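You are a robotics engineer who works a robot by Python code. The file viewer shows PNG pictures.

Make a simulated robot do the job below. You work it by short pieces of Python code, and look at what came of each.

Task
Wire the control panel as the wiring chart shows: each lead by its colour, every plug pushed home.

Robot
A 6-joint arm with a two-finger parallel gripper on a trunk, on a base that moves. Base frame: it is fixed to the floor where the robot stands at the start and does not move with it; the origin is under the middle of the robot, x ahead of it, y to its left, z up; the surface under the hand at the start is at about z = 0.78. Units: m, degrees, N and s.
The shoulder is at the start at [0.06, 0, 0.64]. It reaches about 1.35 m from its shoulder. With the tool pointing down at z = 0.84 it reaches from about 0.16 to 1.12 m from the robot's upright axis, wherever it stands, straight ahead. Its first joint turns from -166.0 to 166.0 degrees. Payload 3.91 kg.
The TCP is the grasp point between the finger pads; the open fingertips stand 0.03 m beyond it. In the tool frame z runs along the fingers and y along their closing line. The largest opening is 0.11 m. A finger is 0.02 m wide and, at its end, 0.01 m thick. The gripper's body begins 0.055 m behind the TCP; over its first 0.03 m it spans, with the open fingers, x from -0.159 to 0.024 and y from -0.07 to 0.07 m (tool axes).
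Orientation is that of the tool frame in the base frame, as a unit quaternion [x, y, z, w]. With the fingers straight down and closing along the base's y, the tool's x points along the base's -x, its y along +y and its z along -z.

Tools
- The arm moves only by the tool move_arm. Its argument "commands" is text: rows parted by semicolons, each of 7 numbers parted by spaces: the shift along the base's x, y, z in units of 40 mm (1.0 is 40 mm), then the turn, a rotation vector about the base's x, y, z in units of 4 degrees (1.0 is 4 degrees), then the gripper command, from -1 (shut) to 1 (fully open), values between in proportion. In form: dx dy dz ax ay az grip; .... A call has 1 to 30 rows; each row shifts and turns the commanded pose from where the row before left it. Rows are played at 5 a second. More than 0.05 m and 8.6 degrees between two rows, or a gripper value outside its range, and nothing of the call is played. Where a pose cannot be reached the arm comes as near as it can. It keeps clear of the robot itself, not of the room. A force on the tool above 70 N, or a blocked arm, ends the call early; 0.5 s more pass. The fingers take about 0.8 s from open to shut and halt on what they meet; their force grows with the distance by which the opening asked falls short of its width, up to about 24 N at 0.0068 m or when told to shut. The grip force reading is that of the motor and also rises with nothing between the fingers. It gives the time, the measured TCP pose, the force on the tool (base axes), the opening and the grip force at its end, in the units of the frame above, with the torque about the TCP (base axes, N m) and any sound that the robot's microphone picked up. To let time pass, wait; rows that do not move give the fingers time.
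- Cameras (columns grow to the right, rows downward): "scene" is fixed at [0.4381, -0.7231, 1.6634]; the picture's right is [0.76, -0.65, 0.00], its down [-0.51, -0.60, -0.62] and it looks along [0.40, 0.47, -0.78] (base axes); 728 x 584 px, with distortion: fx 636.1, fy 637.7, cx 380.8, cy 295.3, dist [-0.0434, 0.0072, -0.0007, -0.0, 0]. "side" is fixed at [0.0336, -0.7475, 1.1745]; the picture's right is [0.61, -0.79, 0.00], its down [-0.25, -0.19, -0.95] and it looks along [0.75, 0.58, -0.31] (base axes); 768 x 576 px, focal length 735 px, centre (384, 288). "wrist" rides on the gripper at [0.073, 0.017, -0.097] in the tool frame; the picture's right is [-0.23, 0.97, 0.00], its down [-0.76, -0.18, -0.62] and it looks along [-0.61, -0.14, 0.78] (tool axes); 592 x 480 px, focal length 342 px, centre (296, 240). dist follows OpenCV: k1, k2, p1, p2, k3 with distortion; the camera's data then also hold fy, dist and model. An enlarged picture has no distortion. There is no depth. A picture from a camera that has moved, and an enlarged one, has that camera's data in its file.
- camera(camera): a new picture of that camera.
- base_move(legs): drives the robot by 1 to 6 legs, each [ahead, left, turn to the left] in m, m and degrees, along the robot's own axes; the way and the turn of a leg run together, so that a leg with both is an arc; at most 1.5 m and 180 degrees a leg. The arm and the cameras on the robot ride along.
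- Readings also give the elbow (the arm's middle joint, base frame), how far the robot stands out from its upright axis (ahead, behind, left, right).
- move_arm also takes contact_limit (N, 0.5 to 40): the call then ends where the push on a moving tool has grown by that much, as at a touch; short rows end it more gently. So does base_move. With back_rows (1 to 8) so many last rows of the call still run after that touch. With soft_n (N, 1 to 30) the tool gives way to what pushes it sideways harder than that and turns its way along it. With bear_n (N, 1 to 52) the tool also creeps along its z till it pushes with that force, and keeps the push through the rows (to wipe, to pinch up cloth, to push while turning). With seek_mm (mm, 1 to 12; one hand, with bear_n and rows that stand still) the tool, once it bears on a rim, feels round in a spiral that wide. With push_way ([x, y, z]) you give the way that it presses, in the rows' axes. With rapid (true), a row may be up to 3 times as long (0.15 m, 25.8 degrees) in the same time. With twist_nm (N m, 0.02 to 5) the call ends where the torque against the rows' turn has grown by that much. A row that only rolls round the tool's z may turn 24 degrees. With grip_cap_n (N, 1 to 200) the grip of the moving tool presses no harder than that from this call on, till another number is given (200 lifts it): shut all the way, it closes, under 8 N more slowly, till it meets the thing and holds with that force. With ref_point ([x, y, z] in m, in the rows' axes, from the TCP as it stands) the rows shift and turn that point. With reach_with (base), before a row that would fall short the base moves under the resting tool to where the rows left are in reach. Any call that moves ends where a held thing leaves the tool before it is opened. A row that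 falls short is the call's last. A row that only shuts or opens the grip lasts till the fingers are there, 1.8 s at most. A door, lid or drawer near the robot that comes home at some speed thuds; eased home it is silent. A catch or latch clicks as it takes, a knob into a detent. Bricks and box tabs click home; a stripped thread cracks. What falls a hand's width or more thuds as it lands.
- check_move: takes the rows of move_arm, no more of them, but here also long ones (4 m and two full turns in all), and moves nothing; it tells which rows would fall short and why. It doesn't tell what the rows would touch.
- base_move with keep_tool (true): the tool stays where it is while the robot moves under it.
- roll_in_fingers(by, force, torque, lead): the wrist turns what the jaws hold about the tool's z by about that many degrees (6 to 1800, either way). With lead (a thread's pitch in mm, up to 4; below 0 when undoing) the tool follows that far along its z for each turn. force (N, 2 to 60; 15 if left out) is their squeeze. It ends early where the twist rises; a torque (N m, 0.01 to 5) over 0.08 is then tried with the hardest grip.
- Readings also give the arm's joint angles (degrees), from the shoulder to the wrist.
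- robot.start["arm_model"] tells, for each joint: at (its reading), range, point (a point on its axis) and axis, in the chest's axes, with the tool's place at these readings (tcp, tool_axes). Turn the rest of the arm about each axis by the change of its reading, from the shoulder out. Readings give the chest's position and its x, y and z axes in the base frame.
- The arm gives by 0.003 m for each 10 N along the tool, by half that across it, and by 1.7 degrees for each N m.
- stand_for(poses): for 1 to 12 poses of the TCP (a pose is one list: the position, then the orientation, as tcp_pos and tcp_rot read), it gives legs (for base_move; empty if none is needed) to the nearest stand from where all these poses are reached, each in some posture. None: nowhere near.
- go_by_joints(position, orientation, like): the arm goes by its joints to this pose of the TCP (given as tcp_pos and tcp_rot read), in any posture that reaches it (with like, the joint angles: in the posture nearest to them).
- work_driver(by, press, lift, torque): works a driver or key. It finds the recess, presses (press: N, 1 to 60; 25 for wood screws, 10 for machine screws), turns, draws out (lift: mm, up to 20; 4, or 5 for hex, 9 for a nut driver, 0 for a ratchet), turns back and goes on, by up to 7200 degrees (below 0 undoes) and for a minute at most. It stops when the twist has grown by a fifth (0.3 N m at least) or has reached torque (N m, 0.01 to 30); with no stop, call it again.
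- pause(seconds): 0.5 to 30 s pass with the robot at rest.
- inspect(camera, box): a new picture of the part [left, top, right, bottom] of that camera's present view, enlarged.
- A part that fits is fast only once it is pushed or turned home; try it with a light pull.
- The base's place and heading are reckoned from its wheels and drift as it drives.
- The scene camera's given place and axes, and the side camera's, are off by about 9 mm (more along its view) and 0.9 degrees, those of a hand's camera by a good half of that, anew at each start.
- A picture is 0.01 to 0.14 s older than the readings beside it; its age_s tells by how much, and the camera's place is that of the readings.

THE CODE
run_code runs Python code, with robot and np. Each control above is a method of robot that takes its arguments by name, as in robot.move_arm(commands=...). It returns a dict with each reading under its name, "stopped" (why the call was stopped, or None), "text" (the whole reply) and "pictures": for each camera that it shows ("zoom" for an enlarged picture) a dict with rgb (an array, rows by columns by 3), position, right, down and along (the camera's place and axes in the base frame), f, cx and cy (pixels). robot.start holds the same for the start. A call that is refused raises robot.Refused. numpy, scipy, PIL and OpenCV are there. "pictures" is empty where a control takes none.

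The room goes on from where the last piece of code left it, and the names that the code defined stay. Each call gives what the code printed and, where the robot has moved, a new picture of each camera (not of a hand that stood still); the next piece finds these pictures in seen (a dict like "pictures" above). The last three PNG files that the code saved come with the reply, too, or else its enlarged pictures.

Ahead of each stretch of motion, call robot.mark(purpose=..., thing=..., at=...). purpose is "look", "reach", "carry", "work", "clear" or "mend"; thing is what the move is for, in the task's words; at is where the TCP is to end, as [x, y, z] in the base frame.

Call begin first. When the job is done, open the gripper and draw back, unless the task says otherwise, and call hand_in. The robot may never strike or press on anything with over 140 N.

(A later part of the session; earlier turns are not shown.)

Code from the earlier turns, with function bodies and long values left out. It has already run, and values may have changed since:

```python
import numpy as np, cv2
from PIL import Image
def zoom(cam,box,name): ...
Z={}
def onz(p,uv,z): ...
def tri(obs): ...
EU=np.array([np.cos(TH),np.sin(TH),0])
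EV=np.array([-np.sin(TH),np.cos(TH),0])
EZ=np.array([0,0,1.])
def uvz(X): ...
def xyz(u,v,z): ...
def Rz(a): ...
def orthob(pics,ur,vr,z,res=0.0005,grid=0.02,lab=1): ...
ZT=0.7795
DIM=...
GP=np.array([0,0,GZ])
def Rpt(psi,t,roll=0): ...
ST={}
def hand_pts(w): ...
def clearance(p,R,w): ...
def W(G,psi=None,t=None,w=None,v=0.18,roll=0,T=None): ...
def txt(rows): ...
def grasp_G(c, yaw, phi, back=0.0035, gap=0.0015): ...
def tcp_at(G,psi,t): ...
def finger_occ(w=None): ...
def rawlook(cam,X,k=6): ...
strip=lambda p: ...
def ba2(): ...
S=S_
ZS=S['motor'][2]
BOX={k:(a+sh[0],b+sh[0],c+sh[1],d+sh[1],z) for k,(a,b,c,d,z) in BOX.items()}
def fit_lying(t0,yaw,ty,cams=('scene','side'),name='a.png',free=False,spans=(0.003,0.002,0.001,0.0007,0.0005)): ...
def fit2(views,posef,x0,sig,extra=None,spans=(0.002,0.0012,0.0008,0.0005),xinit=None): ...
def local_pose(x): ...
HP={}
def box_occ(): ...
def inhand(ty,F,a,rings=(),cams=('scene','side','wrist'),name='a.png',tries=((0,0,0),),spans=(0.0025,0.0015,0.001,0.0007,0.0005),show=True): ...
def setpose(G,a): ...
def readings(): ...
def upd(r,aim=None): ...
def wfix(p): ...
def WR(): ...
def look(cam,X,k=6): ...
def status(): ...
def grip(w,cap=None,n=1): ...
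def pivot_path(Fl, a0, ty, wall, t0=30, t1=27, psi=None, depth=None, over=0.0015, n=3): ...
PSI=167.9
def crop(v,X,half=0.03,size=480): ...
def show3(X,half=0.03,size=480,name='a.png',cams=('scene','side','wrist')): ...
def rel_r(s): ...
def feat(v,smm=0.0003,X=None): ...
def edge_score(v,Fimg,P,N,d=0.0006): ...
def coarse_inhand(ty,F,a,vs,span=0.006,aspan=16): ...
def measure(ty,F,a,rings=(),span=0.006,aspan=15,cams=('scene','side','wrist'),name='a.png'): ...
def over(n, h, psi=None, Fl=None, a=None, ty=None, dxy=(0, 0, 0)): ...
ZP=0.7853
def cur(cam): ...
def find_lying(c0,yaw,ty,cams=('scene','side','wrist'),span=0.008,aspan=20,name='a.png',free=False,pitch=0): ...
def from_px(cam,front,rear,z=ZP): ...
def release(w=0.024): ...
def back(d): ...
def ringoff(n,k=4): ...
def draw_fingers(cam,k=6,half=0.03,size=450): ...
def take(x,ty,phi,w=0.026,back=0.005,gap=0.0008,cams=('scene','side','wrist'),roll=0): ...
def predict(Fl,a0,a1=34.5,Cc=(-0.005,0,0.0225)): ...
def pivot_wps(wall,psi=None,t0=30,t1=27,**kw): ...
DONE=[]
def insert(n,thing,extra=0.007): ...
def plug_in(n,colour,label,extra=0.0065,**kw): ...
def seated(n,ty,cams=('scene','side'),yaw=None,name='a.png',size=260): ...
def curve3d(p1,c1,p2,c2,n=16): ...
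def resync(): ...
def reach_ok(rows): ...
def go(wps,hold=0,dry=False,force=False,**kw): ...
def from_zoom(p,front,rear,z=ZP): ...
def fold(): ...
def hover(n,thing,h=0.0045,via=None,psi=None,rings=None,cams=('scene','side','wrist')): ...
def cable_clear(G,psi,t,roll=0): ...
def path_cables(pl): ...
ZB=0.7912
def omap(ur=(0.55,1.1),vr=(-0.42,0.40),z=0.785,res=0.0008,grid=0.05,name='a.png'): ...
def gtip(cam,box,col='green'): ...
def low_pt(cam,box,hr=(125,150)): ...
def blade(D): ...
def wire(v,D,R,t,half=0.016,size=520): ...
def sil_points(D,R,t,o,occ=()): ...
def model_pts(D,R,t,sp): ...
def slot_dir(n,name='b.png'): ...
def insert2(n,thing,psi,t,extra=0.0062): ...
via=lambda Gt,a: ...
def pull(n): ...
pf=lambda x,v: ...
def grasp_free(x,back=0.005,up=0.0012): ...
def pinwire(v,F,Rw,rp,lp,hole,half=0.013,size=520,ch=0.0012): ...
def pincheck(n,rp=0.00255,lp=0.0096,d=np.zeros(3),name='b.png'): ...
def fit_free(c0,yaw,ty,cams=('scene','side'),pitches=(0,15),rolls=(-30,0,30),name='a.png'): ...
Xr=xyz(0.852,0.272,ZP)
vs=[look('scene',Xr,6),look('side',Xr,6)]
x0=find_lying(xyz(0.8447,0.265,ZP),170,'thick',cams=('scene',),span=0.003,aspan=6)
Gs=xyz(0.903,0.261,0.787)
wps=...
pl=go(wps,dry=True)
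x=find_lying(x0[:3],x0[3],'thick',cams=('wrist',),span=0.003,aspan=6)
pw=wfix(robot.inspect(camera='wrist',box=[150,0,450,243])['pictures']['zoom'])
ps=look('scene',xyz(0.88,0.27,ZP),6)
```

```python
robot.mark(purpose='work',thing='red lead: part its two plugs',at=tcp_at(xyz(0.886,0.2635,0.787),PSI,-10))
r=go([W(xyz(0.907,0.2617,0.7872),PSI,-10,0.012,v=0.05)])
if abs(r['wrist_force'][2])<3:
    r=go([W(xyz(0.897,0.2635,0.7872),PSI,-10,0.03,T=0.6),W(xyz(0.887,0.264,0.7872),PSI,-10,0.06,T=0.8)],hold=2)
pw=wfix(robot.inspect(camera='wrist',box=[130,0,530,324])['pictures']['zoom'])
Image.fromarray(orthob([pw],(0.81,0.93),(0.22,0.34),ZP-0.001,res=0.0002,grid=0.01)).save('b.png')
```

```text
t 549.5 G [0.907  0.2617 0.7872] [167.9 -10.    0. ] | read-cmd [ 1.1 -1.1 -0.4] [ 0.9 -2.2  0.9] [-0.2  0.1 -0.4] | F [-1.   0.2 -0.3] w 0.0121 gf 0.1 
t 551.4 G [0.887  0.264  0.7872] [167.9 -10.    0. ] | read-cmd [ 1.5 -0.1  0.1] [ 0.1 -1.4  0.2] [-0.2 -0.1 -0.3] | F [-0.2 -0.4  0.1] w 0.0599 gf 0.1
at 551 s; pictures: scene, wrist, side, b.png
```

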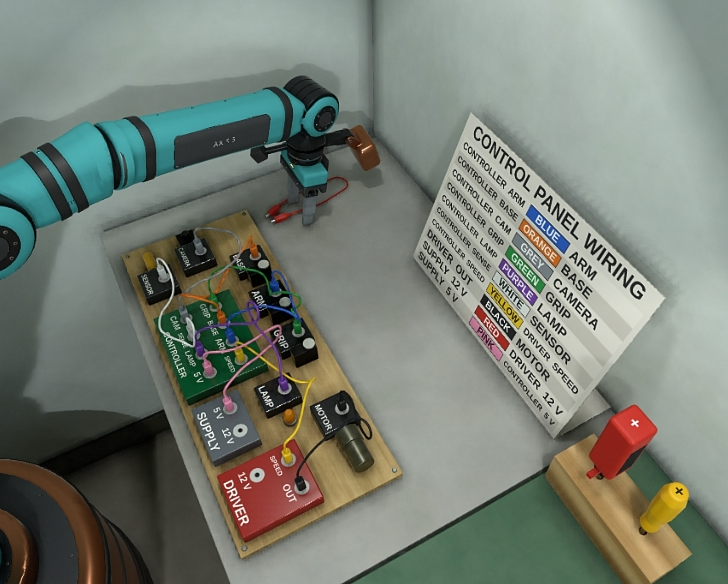

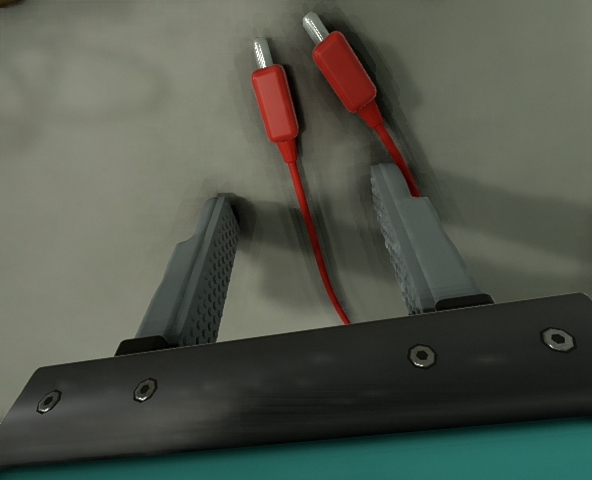

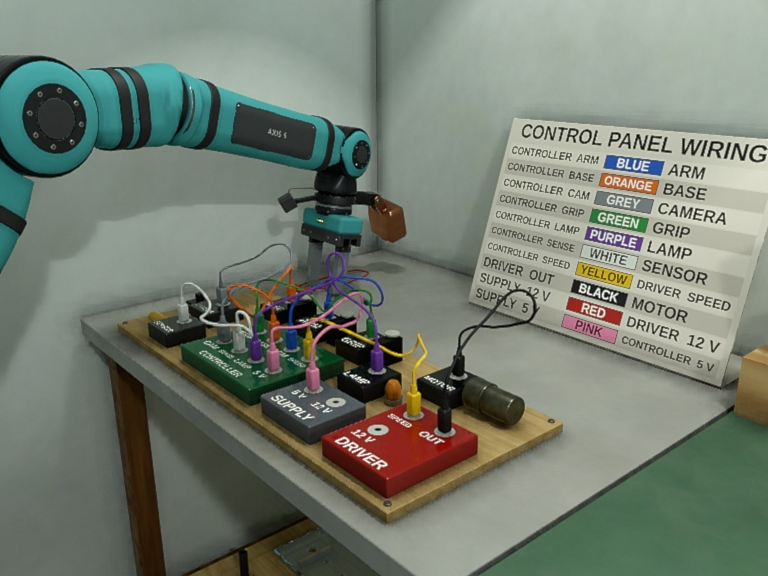

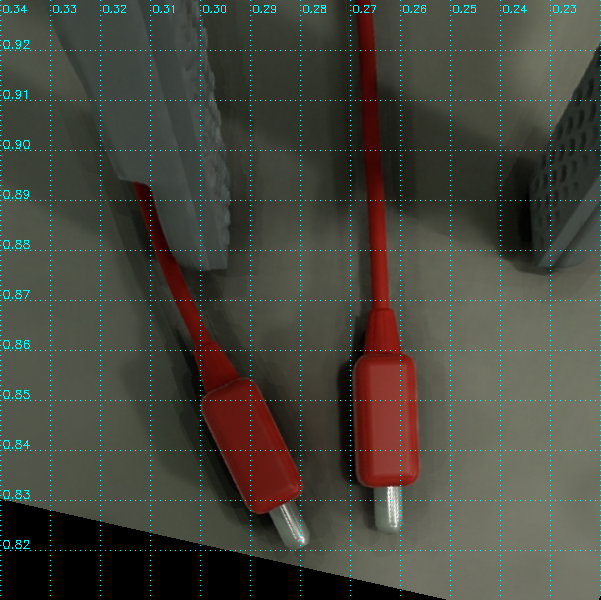

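```python
x=find_lying(x[:3],x[3],'thick',cams=('wrist',),span=0.003,aspan=6,name=None)
Gk=grasp_G(x[:3],x[3],10,back=0.005,gap=0.001); hh=Rz(x[3])[:,0]
robot.mark(purpose='reach',thing='red lead, first plug',at=tcp_at(Gk,x[3],-10))
go([W(Gk-hh*0.024+EZ*0.0003,x[3],-10,0.0175,T=0.9),W(Gk,x[3],-10,0.0175,v=0.04)]); grip(0,8)
Fl=ST['R'].T@(x[:3]+hh*0.0125-ST['p']); Fl[1]=0; print('  expected F',np.round(Fl*1000,1))
inhand('thick',Fl,80,cams=('scene','wrist'),spans=(0.002,0.0012,0.0008,0.0005))
wall=xyz(0.795,0.258,ZB)
pw_,pv,h=pivot_wps(wall,t0=28,t1=26,depth=0.0042)
print([ (uvz(q['G']).round(4).tolist(),round(float(q['t']),1)) for q in pw_])
wps=[W(ST['G']+EZ*0.02,None,-4,v=0.06),W(pv[0][0]-h*0.008+EZ*0.02,PSI,26,v=0.10)]+pw_
pl=go(wps,dry=True); print(path_cables(pl))
```

```text
plug uvz [0.8456 0.2633 0.7853] yaw,pitch,roll [169.6   0.   -0. ] {'wrist': '57/65'}
t 553.6 G [0.8506 0.2634 0.787 ] [169.6 -10.    0. ] | read-cmd [-0.2 -0.9 -1.4] [ 1.5 -1.8 -0.5] [ 0.  -0.3 -0.2] | F [ 0.1 -0.3  0.3] w 0.0181 gf 0.0 
t 554.5 G [0.8506 0.2634 0.787 ] [169.6 -10.    0. ] | read-cmd [-0.5 -0.8  0.1] [ 1.4 -2.   1.3] [ 0.1 -0.3 -0.1] | F [-0.   0.   0.1] w 0.0115 gf 8.7 
  expected F [16.9  0.  29.9]
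  inhand F [17.37  0.08 29.08] a,yaw,roll [79.6  0.2 -0.1] dp [ 0.25 -0.08 -0.02] {'scene': '32/34', 'wrist': '31/34'} sd [0.33 0.76] 0.71
  tip uvz [0.8241 0.2626 0.7861] axis [-0.9995 -0.03   -0.0076] finger gap mm 7.1 g 17.8
[([0.8201, 0.2581, 0.8026], 28.0), ([0.8161, 0.2581, 0.8026], 28.0), ([0.8103, 0.2581, 0.8076], 27.3), ([0.8032, 0.258, 0.8109], 26.7), ([0.7955, 0.258, 0.812], 26.0)]
16 rows {'finger': (0.0085, 'table'), 'body': (0.049, 'base'), 'copper': (0.0703, 'table'), 'cam': (0.0408, 'lens'), 'wrist': (0.0825, 'left')} every row is in reach
{}
at 554 s; pictures: scene, wrist, side, a.png
```

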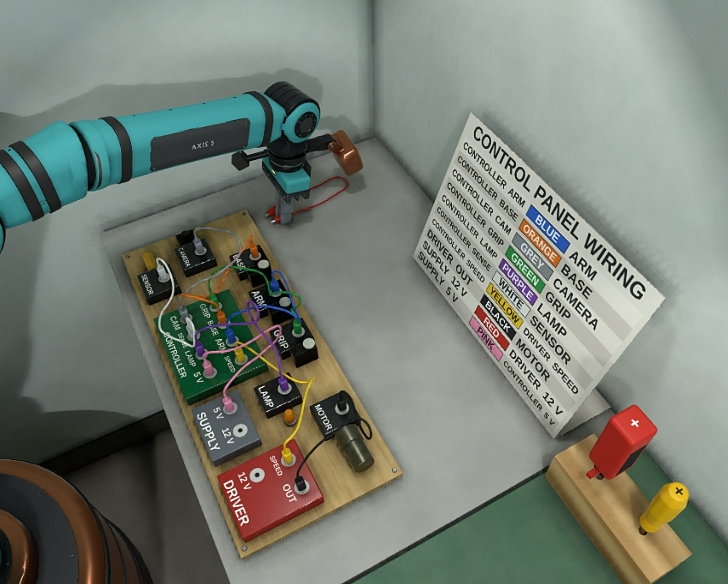

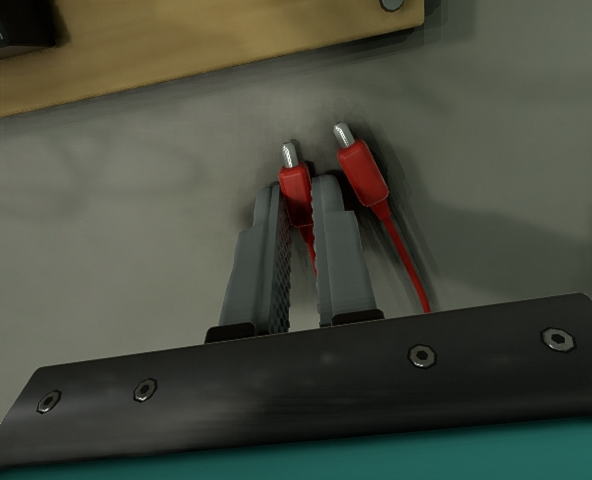

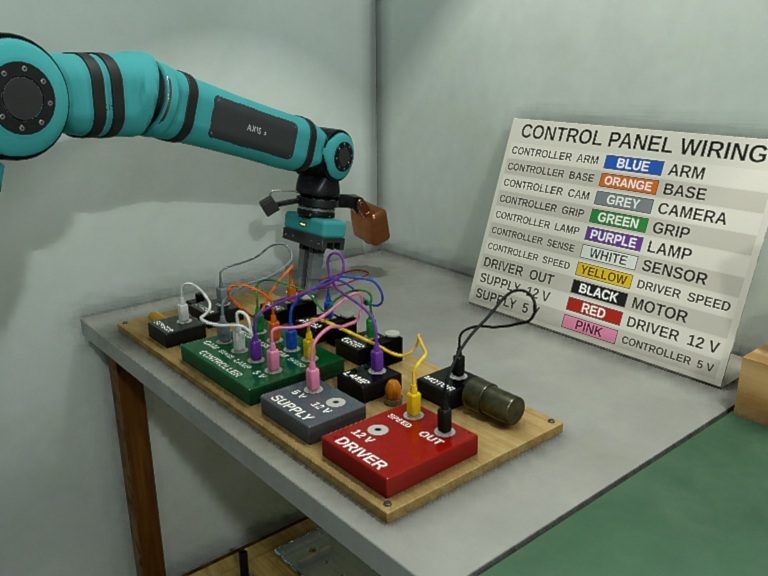

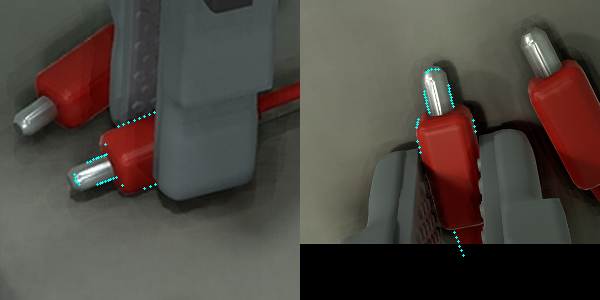

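```python
DIM['red']=dict(DIM['thick'],lp=0.0097,rp=0.0027); HP['ty']='red'; fold()
wall=xyz(0.795,0.254,ZB)
pw_,pv,h=pivot_wps(wall,t0=28,t1=26,depth=0.0042)
wps=[W(ST['G']+EZ*0.02,None,-4,v=0.06),W(pv[0][0]-h*0.008+EZ*0.02,PSI,26,v=0.10)]+pw_
robot.mark(purpose='carry',thing='red plug, tipped upright at the board edge',at=tcp_at(pw_[-1]['G'],PSI,26))
r=go(wps)
Fp,ap=predict(HP['Fl'],HP['a'],31); measure('red',Fp,ap,[],span=0.004,aspan=10)
```

```text
t 558.0 G [0.7956 0.254  0.8126] [167.9  26.    0. ] | read-cmd [ 1.6 -0.5  0.5] [ 1.4 -0.9  1. ] [ 0.3 -0.2 -0.3] | F [2.6 0.4 0.6] w 0.0116 gf 8.6 
  coarse [((19.6), (7.2), (41.0), 41.0), ((19.4), (4.4), (42.4), 36.0), ((18.1), (4.4), (43.1), 33.5)]
  inhand F [ 6.31  0.13 41.84] a,yaw,roll [39.1  0.1  0.6] dp [-0.09  0.5   0.06] {'scene': '14/14', 'side': '17/20', 'wrist': '29/30'} sd [0.47 0.6 ] 0.31
  tip uvz [0.795  0.2547 0.7855] axis [-0.2258  0.0009 -0.9742] finger gap mm 6.9 g 16.9
at 559 s; pictures: scene, wrist, side, a.png
```

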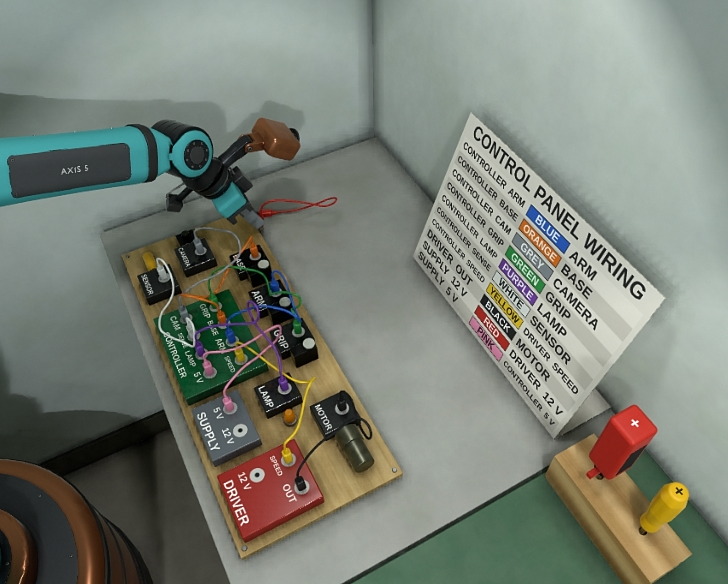

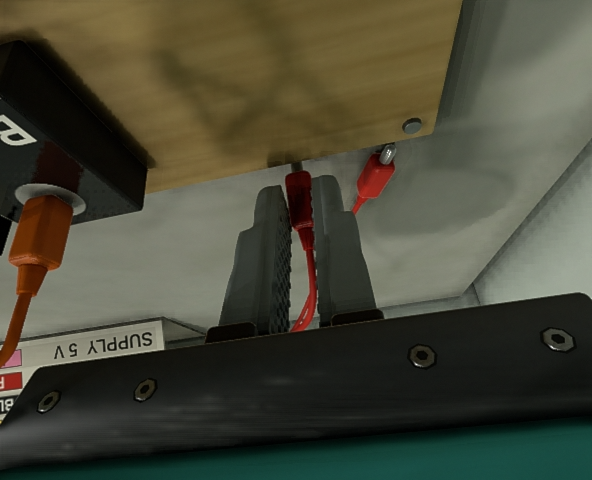

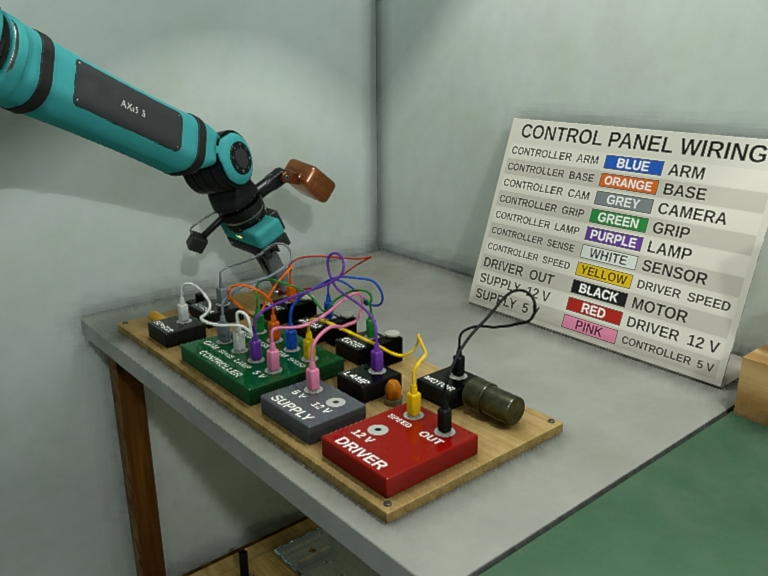

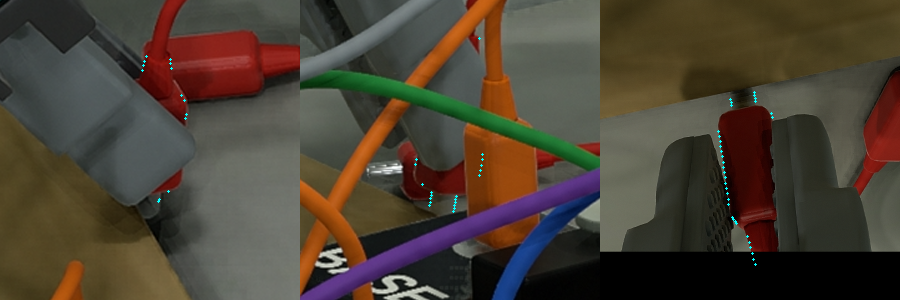

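```python
HP['dp']=np.zeros(3); hh=Rz(PSI)[:,0]
go([W(ST['G']+hh*0.003+EZ*0.0003,None,26,v=0.015)])
G=ST['G']
wps=[W(G-hh*0.003+EZ*0.018,None,26,v=0.04),W(xyz(0.83,0.26,0.95),PSI,27,v=0.16),W(xyz(0.83,0.255,1.16),PSI,28,v=0.18),W(xyz(0.78,0.14,1.275),PSI,28,v=0.16),W(xyz(0.59,-0.27,1.265),PSI,28,v=0.2),W(xyz(0.57,-0.35,1.135),PSI,28,v=0.1)]
pl=go(wps,dry=True); print(path_cables(pl))
robot.mark(purpose='carry',thing='red lead to the supply',at=tcp_at(wps[-1]['G'],PSI,28))
r=go(wps,hold=2,grip_cap_n=200); print(r['joint angles'])
Image.fromarray(np.zeros((4,4,3),np.uint8)).save('z.png')
```

```text
t 559.4 G [0.7926 0.254  0.8129] [167.9  26.    0. ] | read-cmd [ 1.9 -0.6 -0.1] [ 2.4 -1.5  1.1] [ 0.2 -0.3 -0.2] | F [ 2.5 -0.5  0.1] w 0.0116 gf 8.6 
40 rows {'finger': (0.0155, 'board'), 'body': (0.0639, 'base'), 'copper': (0.1167, 'left'), 'cam': (0.0567, 'lens'), 'wrist': (0.0874, 'left')} every row is in reach
{}
t 569.7 G [ 0.57  -0.35   1.135] [167.9  28.    0. ] | read-cmd [-0.5 -0.  -0.4] [-1.  -0.6 -1.7] [ 0.3 -0.5 -0.2] | F [ 0.5 -0.3 -0.4] w 0.0112 gf 24.1 
[54.5, -4.2, 0.0, 87.9, 19.0, 76.1, -43.9]
at 570 s; pictures: scene, wrist, side
```

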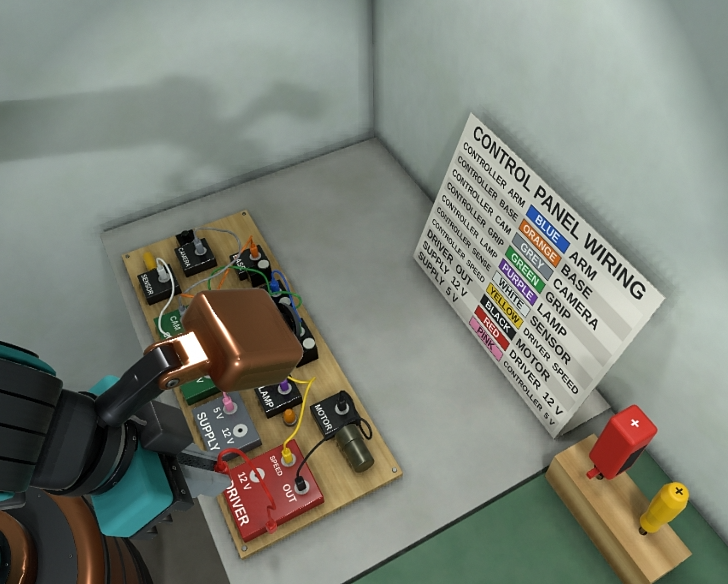

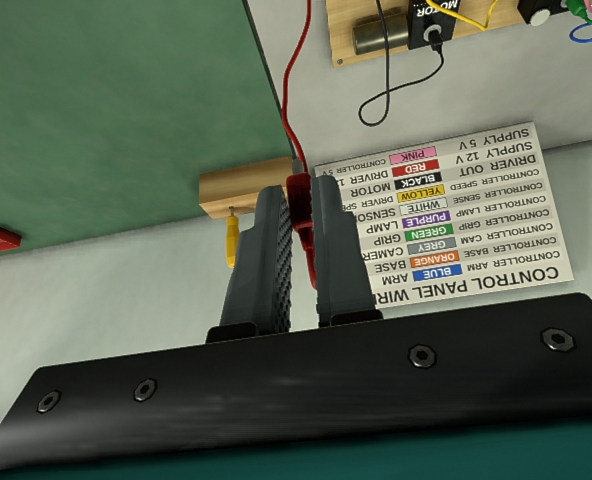

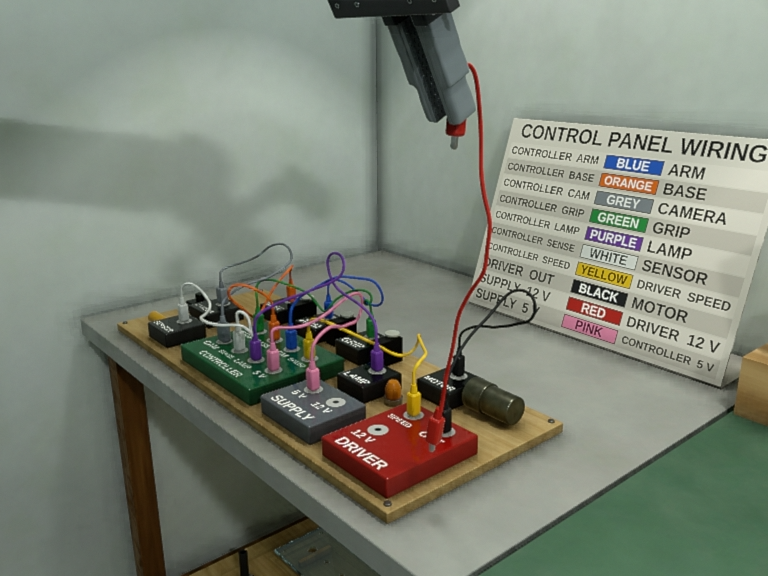

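```python
measure('red',[0.005,0,0.043],34,[],span=0.004,aspan=8,name='b.png'); print(HP['Fl'])
a=gtip('scene',[220,470,362,584]); b=gtip('side',[380,385,540,505])
Image.fromarray(np.hstack([a['rgb'][:576],b['rgb'][:576]])).save('a.png')
```

```text
coarse [((35.7), (5.2), (44.6), 36.0), ((32.6), (5.2), (44.6), 33.5), ((31.5), (5.2), (44.6), 31.0)]
  inhand F [ 4.67 -0.01 45.  ] a,yaw,roll [33.1  0.4 -0.2] dp [-0.06  0.48  0.03] {'scene': '19/19', 'side': '37/37', 'wrist': '21/25'} sd [0.31 0.63] 0.48
  tip uvz [ 0.5742 -0.3494  1.1057] axis [-0.0896  0.0072 -0.996 ] finger gap mm 9.6 g 19.1
[ 0.0047 -0.      0.045 ]
at 573 s; pictures: b.png, a.png
```

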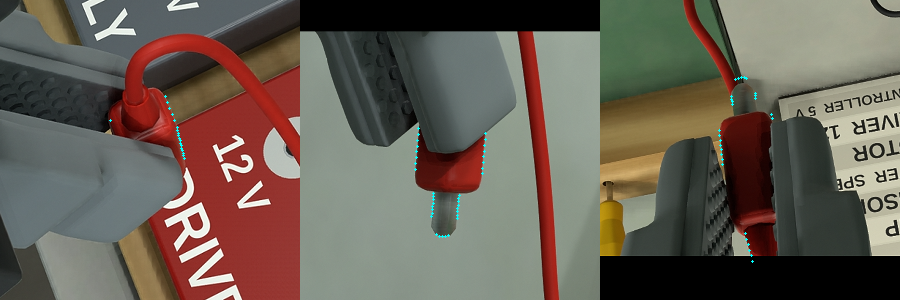

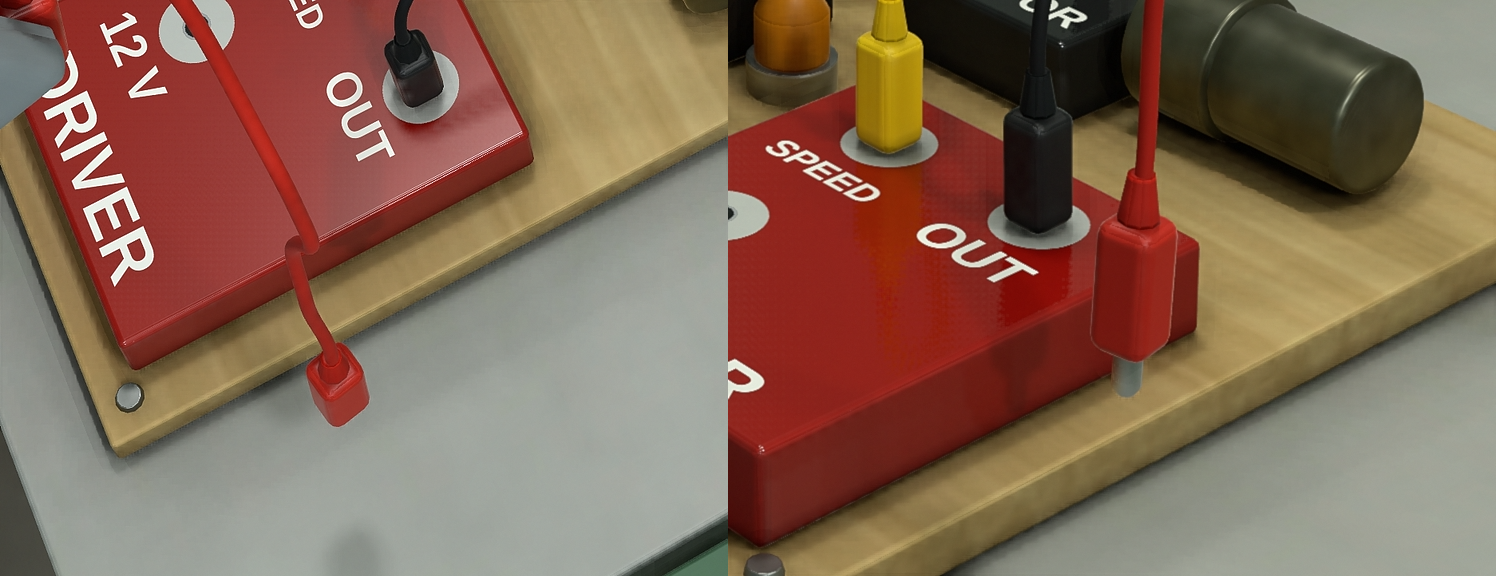

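```python
X=tri([(a,(339,390)),(b,(1133-728,288))])[0]; print(uvz(X),uvz(X-ST['G']))
for px in ((120,458),(20,455),(50,570),(727,518),(620,575)): print(px,uvz(onz(a,px,ZT)))
print(uvz(onz(a,(400,318),ZT)))
```

```text
[ 0.6038 -0.3413  0.8519] [ 0.0338  0.0087 -0.2831]
(120, 458) [ 0.5465 -0.3055  0.7795]
(20, 455) [ 0.5232 -0.292   0.7795]
(50, 570) [ 0.5203 -0.3233  0.7795]
(727, 518) [ 0.6823 -0.3965  0.7795]
(620, 575) [ 0.6512 -0.3957  0.7795]
[ 0.6273 -0.3073  0.7795]
at 573 s; pictures: none, as the robot has not moved
```

```python
HP['dp']=np.zeros(3); a_=HP['a']+0.2; Gt=over('sup12',0.0048,PSI,a=a_); print(uvz(Gt))
wps=[W(xyz(0.575,-0.377,1.088),PSI,28,v=0.05),W(xyz(0.578,-0.345,1.05),PSI,29,v=0.06),W(xyz(0.585,-0.255,0.975),PSI,31,v=0.11),W(xyz(0.592,-0.165,0.905),PSI,a_,v=0.12),W(Gt-EU*0.005-EV*0.003+EZ*0.012,PSI,a_,v=0.10),W(Gt,PSI,a_,v=0.05)]
pl=go(wps,dry=True); print(path_cables(pl))
robot.mark(purpose='carry',thing='red plug to SUPPLY 12 V',at=tcp_at(Gt,PSI,a_))
r=go(wps,hold=1)
F0=HP['Fl'].copy()
measure('red',HP['Fl'],HP['a'],['sup12'],span=0.002,aspan=3)
e=HP['tipw']-S['sup12']; print('tip-socket',np.round(uvz(e)*1000,2),'F moved',np.round((HP['Fl']-F0)*1000,1))
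pincheck('sup12',rp=0.0027,lp=0.0095)
```

```text
[ 0.605  -0.1421  0.8468]
26 rows {'finger': (0.0242, 'sup'), 'body': (0.0892, 'drv'), 'copper': (0.1609, 'led'), 'cam': (0.1194, 'sup'), 'wrist': (0.1677, 'sup')} every row is in reach
{}
t 579.1 G [ 0.605  -0.1421  0.8468] [167.9  33.3   0. ] | read-cmd [ 0.2 -0.2  0. ] [-0.3 -1.6 -0.1] [ 0.1 -0.2 -0.4] | F [-0.9 -0.3  0.2] w 0.0112 gf 24.2 
  coarse [((24.6), (4.8), (44.4), 35.1), ((23.2), (3.4), (43.7), 32.6), ((22.1), (2.7), (43.0), 30.1)]
  ring sup12 [ 1.88 -0.66  0.  ] 10.66 83 True
  inhand F [ 3.65 -0.01 44.03] a,yaw,roll [33.3  0.4 -0.1] dp [-0.57  0.47 -0.87] {'scene': '23/23', 'side': '22/23', 'wrist': '24/24'} sd [0.28 0.6 ] 0.28
  tip uvz [ 0.6118 -0.1415  0.8185] axis [ 0.0009  0.0063 -1.    ] finger gap mm 8.2 g 17.7
tip-socket [-0.24  0.53  5.31] F moved [-1. -0. -1.]
at 579 s; pictures: scene, wrist, side, a.png, b.png
```

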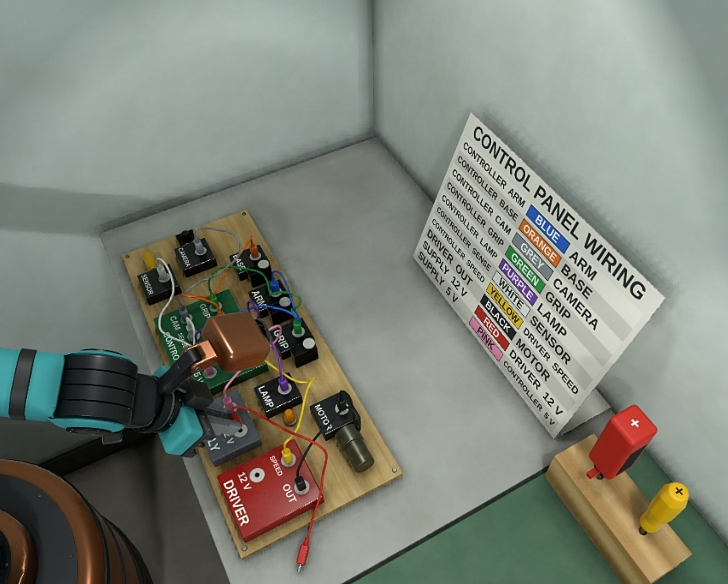

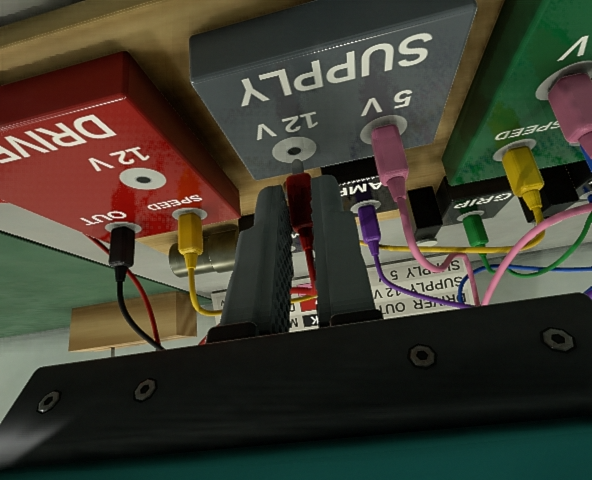

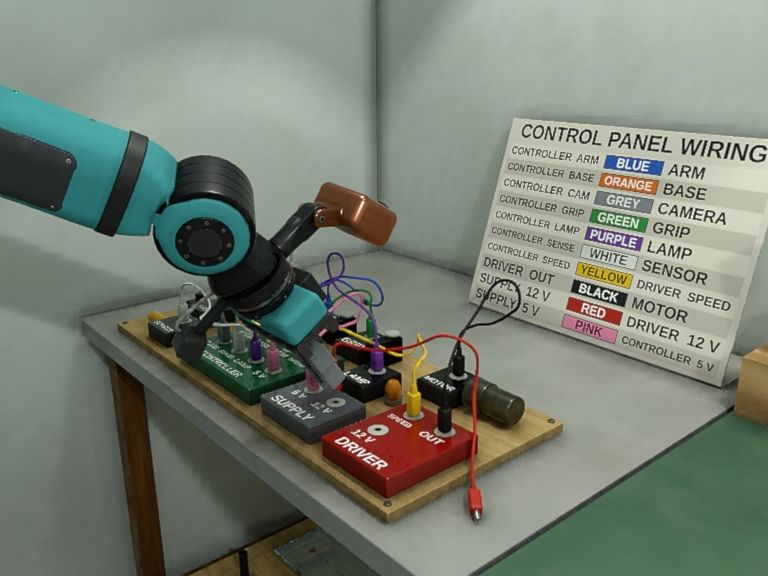

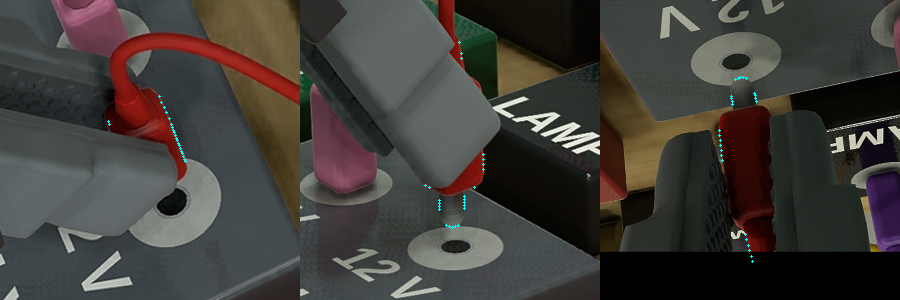

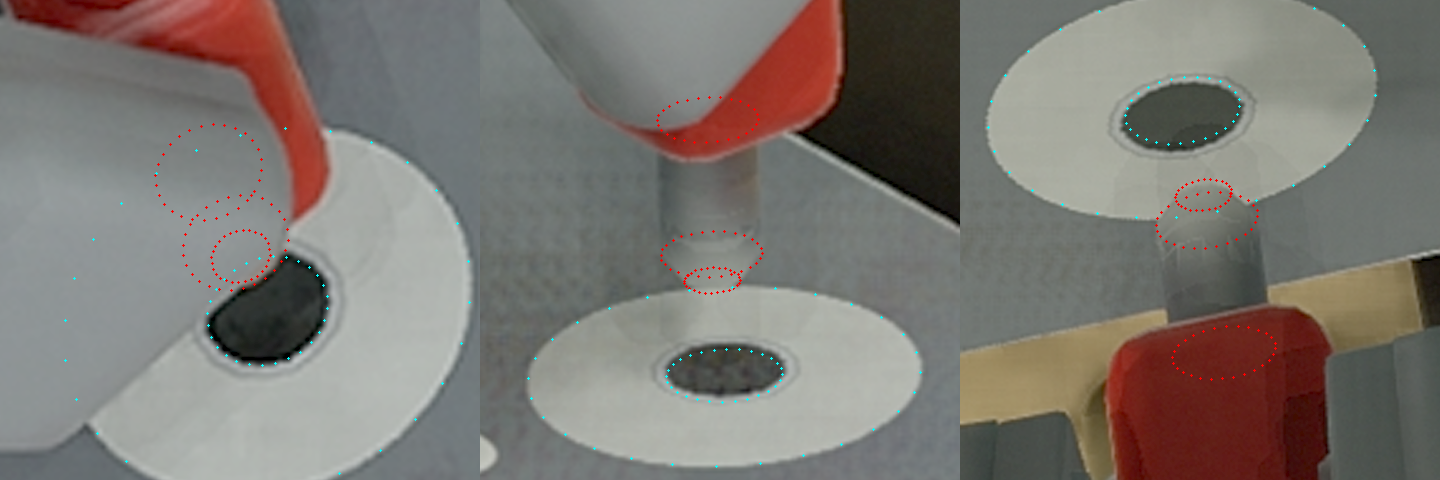

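```python
r=insert('sup12','red plug into SUPPLY 12 V',0.0062); print(DONE)
c0=tri([(cur('scene'),(303,555)),(cur('side'),(475,500))])[0]; _,yaw=from_px('scene',(300,568),(306,545),z=c0[2]); print(uvz(c0),yaw)
x0=fit_free(c0,yaw,'red')
Z['s1']=zoom('scene',[215,390,400,584],'c.png')
```

```text
t 581.6 G [ 0.6053 -0.1426  0.8256] [167.9  33.3   0. ] | read-cmd [-1.2 -0.3  6.3] [ 0.4 -0.5  5.7] [-0.1  0.6 -0.2] | F [ 1.6 -0.6 16.1] w 0.0112 gf 23.9 
    heard: snap
t 582.9 G [ 0.6053 -0.1426  0.834 ] [167.9  33.3   0. ] | read-cmd [ 0.4 -0.2 -4.2] [ 1.3 -0.5 -1.1] [-0.1 -0.4 -0.3] | F [-0.1 -0.5 -4. ] w 0.0112 gf 24.1 
HOLDS sup12
['drvout', 'motor', 'cspeed', 'drvspeed', 'base', 'cbase', 'arm', 'carm', 'grip', 'cgrip', 'lamp', 'clamp', 'camera', 'ccam', 'csense', 'sensor', 'c5v', 'sup5', 'sup12']
[ 0.6207 -0.3405  0.7894] 218.20387776123926
plug [ 0.6216 -0.34    0.7861] [214.7   5.3  -1. ] {'scene': '73/73', 'side': '63/63'}
at 583 s; pictures: scene, wrist, side, b.png, a.png, c.png
```

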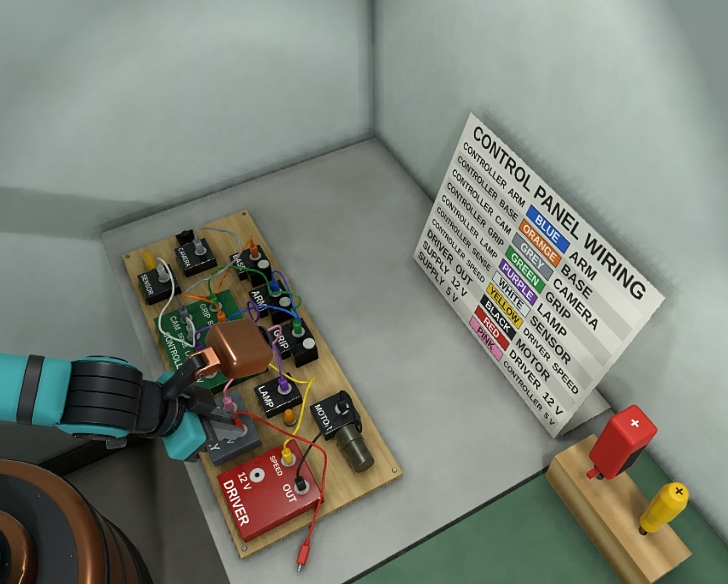

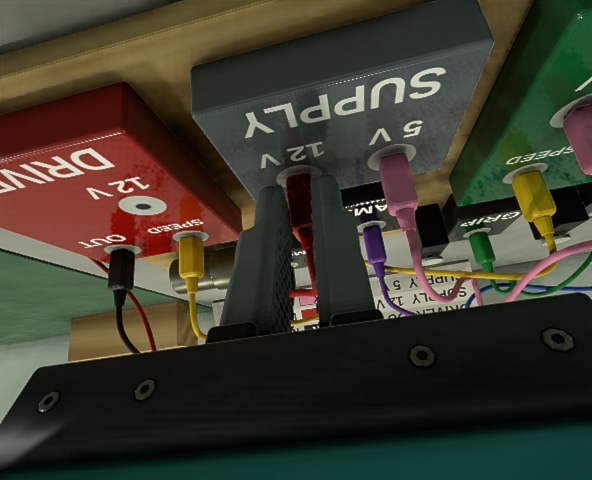

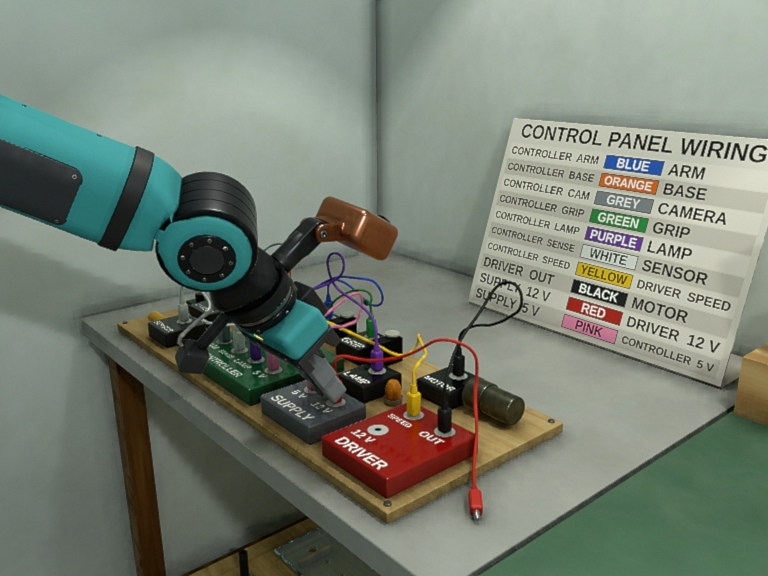

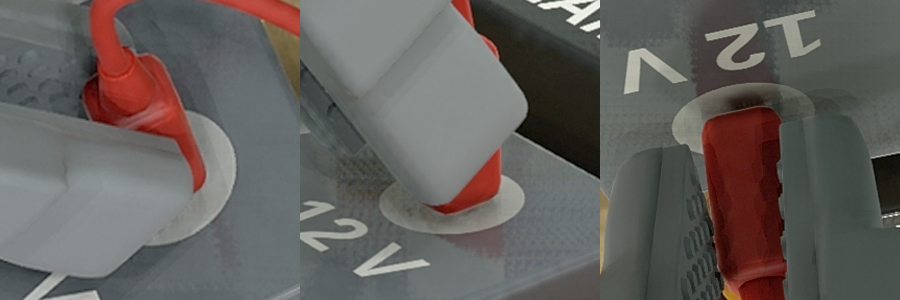

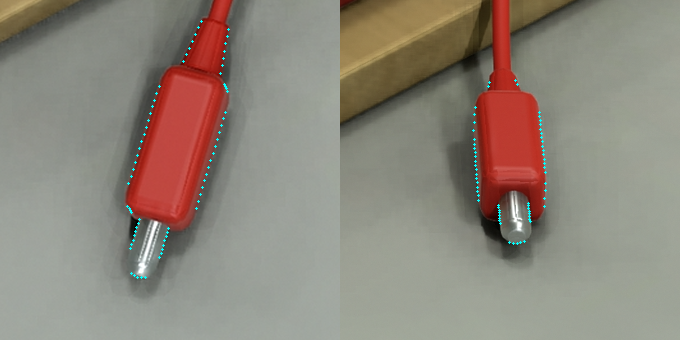

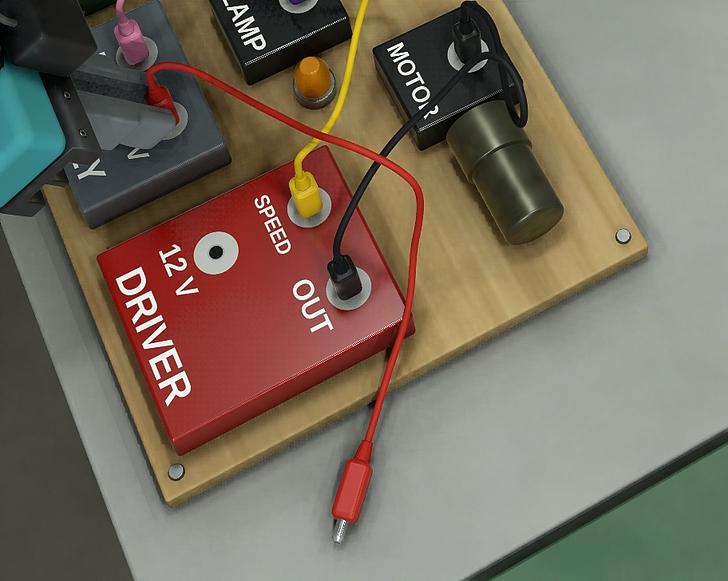

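```python
Gk,ax=grasp_free(x0,back=0.005,up=0.0003); R=Rpt(x0[3],2); print(uvz(Gk),clearance(Gk-R@GP,R,0.021),cable_clear(Gk,x0[3],2))
robot.mark(purpose='clear',thing='red plug in SUPPLY 12 V',at=tcp_at(back(0.04),*ST['a'][:2]))
release(0.021)
wps=[W(back(0.04),v=0.08),W(xyz(0.572,-0.17,0.915),174,24,v=0.14),W(xyz(0.60,-0.32,0.905),205,8,v=0.16),W(Gk+EZ*0.035,x0[3],2,w=0.021,v=0.12)]
pl=go(wps,dry=True); print(path_cables(pl))
robot.mark(purpose='reach',thing='red lead, second plug',at=tcp_at(Gk,x0[3],2))
r=go(wps,hold=1)
x=fit_free(x0[:3],x0[3],'red',cams=('scene','side','wrist'),pitches=(5,),rolls=(0,-25,25))
xw=find_lying(x0[:3],x[3],'red',cams=('wrist',),span=0.004,aspan=8,name=None,pitch=x[4])
```

```text
[ 0.6249 -0.3364  0.7869] {'finger': (0.0022, 'table'), 'body': (0.0548, 'drv'), 'copper': (0.0434, 'can'), 'cam': (0.1186, 'table'), 'wrist': (0.1395, 'drv')} {'black/copper': -16, 'black/arm': 12}
t 583.5 G [ 0.6053 -0.1426  0.833 ] [167.9  33.3   0. ] | read-cmd [ 0.6  0.8 -0.9] [-0.5 -0.6 -0.5] [ 0.  -0.4 -0.3] | F [ 0.4  0.4 -0.1] w 0.0209 gf 0.0 
16 rows {'finger': (0.0148, 'sup'), 'body': (0.0807, 'drv'), 'copper': (0.0784, 'can'), 'cam': (0.1154, 'sup'), 'wrist': (0.1615, 'sup')} every row is in reach
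{'black/copper': -13}
t 587.2 G [ 0.6249 -0.3364  0.8219] [214.7   2.    0. ] | read-cmd [-1.1 -2.9 -2.1] [ 1.5 -3.1 -1.6] [ 0.1 -0.3 -0.5] | F [-0.4 -0.1  1.3] w 0.0209 gf 0.0 
plug [ 0.6223 -0.3406  0.7849] [211.    1.6   0.6] {'scene': '48/48', 'side': '61/61', 'wrist': '61/66'}
plug uvz [ 0.6225 -0.34    0.7861] yaw,pitch,roll [210.9   1.6   0. ] {'wrist': '67/69'}
at 587 s; pictures: scene, wrist, side, a.png
```

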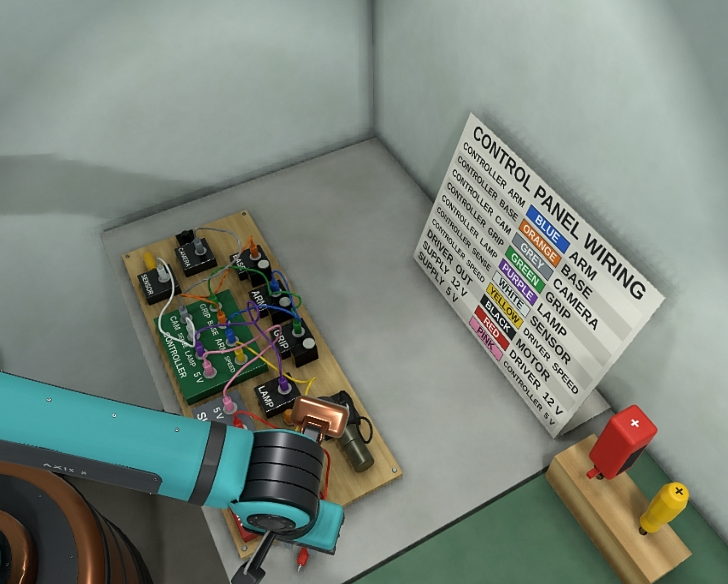

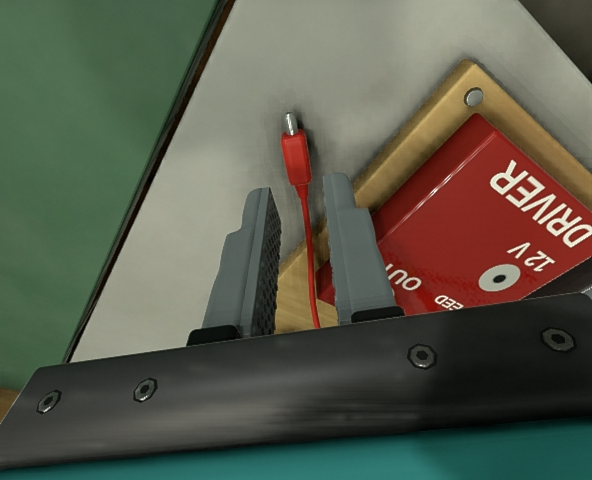

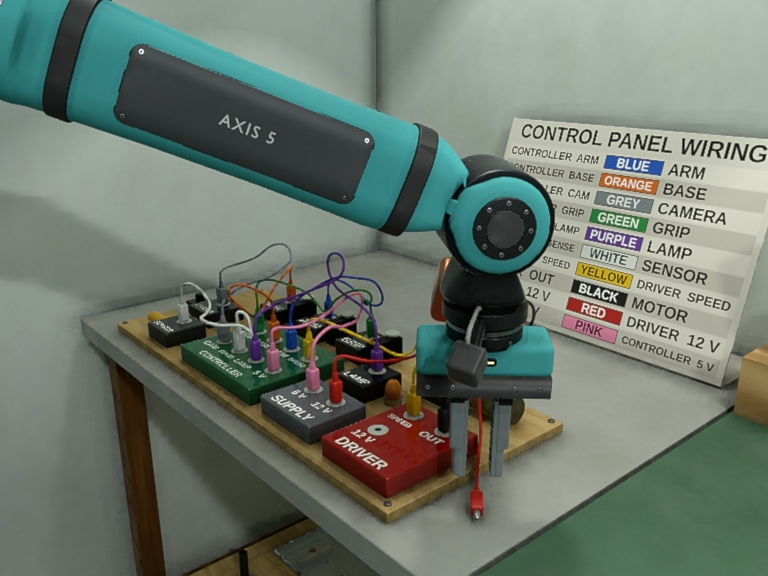

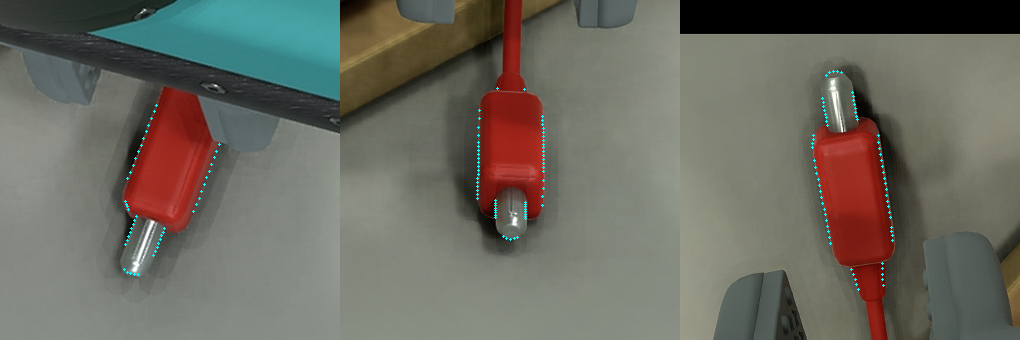

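```python
setpose(ST['G']-EZ*0.0012,ST['a'])
xm=np.r_[x[:2],ZP+0.0001,211.0,0,0]
Gk=grasp_G(xm[:3],xm[3],0,back=0.005,gap=0.0014); hh=Rz(xm[3])[:,0]
go([W(Gk,xm[3],0,0.021,v=0.05)]); grip(0,8)
Fl=ST['R'].T@(xm[:3]+hh*0.0125-ST['p']); Fl[1]=0; print('  expected F',np.round(Fl*1000,1))
inhand('red',Fl,89,spans=(0.002,0.0012,0.0008,0.0005))
print(BOX['drv'],ST['r']['grip_width'])
P2=PSI+90
wall=xyz(0.577,BOX['drv'][3],ZS)
for t0 in (38,41):
    pw_,pv,h=pivot_wps(wall,psi=P2,t0=t0,t1=25,depth=0.0045)
    print([ (uvz(q['G']).round(4).tolist(),round(float(q['t']),1)) for q in pw_])
    wps=[W(ST['G']+EZ*0.03,None,3,v=0.08),W(xyz(0.59,-0.31,0.885),228,18,v=0.12),W(xyz(0.577,-0.21,0.885),252,t0-4,v=0.12),W(pv[0][0]-h*0.004+EZ*0.024,P2,t0,v=0.10)]+pw_
    pl=go(wps,dry=True); print(path_cables(pl))
```

```text
t 588.6 G [ 0.626  -0.3371  0.7858] [211.   0.   0.] | read-cmd [ 0.2 -0.6  1. ] [ 0.3 -1.4  0.4] [-0.2  0.1 -0.3] | F [ 0.4  0.2 -0.8] w 0.0209 gf 0.0 
t 589.5 G [ 0.626  -0.3371  0.7858] [211.   0.   0.] | read-cmd [ 0.7 -1.2  0.2] [-0.1 -1.4  1.7] [-0.2 -0.  -0.5] | F [-0.   0.   0.2] w 0.0117 gf 7.8 
  expected F [17.5  0.  25.6]
  inhand F [17.89 -0.02 26.15] a,yaw,roll [89.4  0.5 -1.2] dp [ 0.35 -0.42 -0.04] {'scene': '34/34', 'side': '35/36', 'wrist': '32/35'} sd [0.28 0.62] 1.38
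  tip uvz [ 0.6062 -0.3564  0.7847] axis [-0.7337 -0.6794 -0.0104] finger gap mm 7.8 g 17.9
(np.float64(0.5583695922554001), np.float64(0.6763695922554), np.float64(-0.29029600085575064), np.float64(-0.19129600085575066), 0.8131) 0.0117
[([0.5769, -0.1656, 0.8248], 38.0), ([0.5769, -0.1696, 0.8248], 38.0), ([0.5769, -0.1756, 0.83], 33.7), ([0.577, -0.1829, 0.8334], 29.3), ([0.577, -0.1908, 0.8346], 25.0)]
23 rows {'finger': (0.0038, 'sup'), 'body': (0.0601, 'drv'), 'copper': (0.0467, 'can'), 'cam': (0.0518, 'drv'), 'wrist': (0.11, 'drv')} every row is in reach
{'black/copper': -20, 'black/arm': 12}
[([0.5769, -0.1665, 0.8258], 41.0), ([0.5769, -0.1705, 0.8258], 41.0), ([0.5769, -0.1764, 0.8305], 35.7), ([0.577, -0.1833, 0.8335], 30.3), ([0.577, -0.1908, 0.8346], 25.0)]
23 rows {'finger': (0.0046, 'sup'), 'body': (0.0575, 'drv'), 'copper': (0.0466, 'can'), 'cam': (0.0469, 'drv'), 'wrist': (0.105, 'drv')} every row is in reach
{'black/copper': -20, 'black/arm': 12}
at 590 s; pictures: scene, wrist, side, a.png
```

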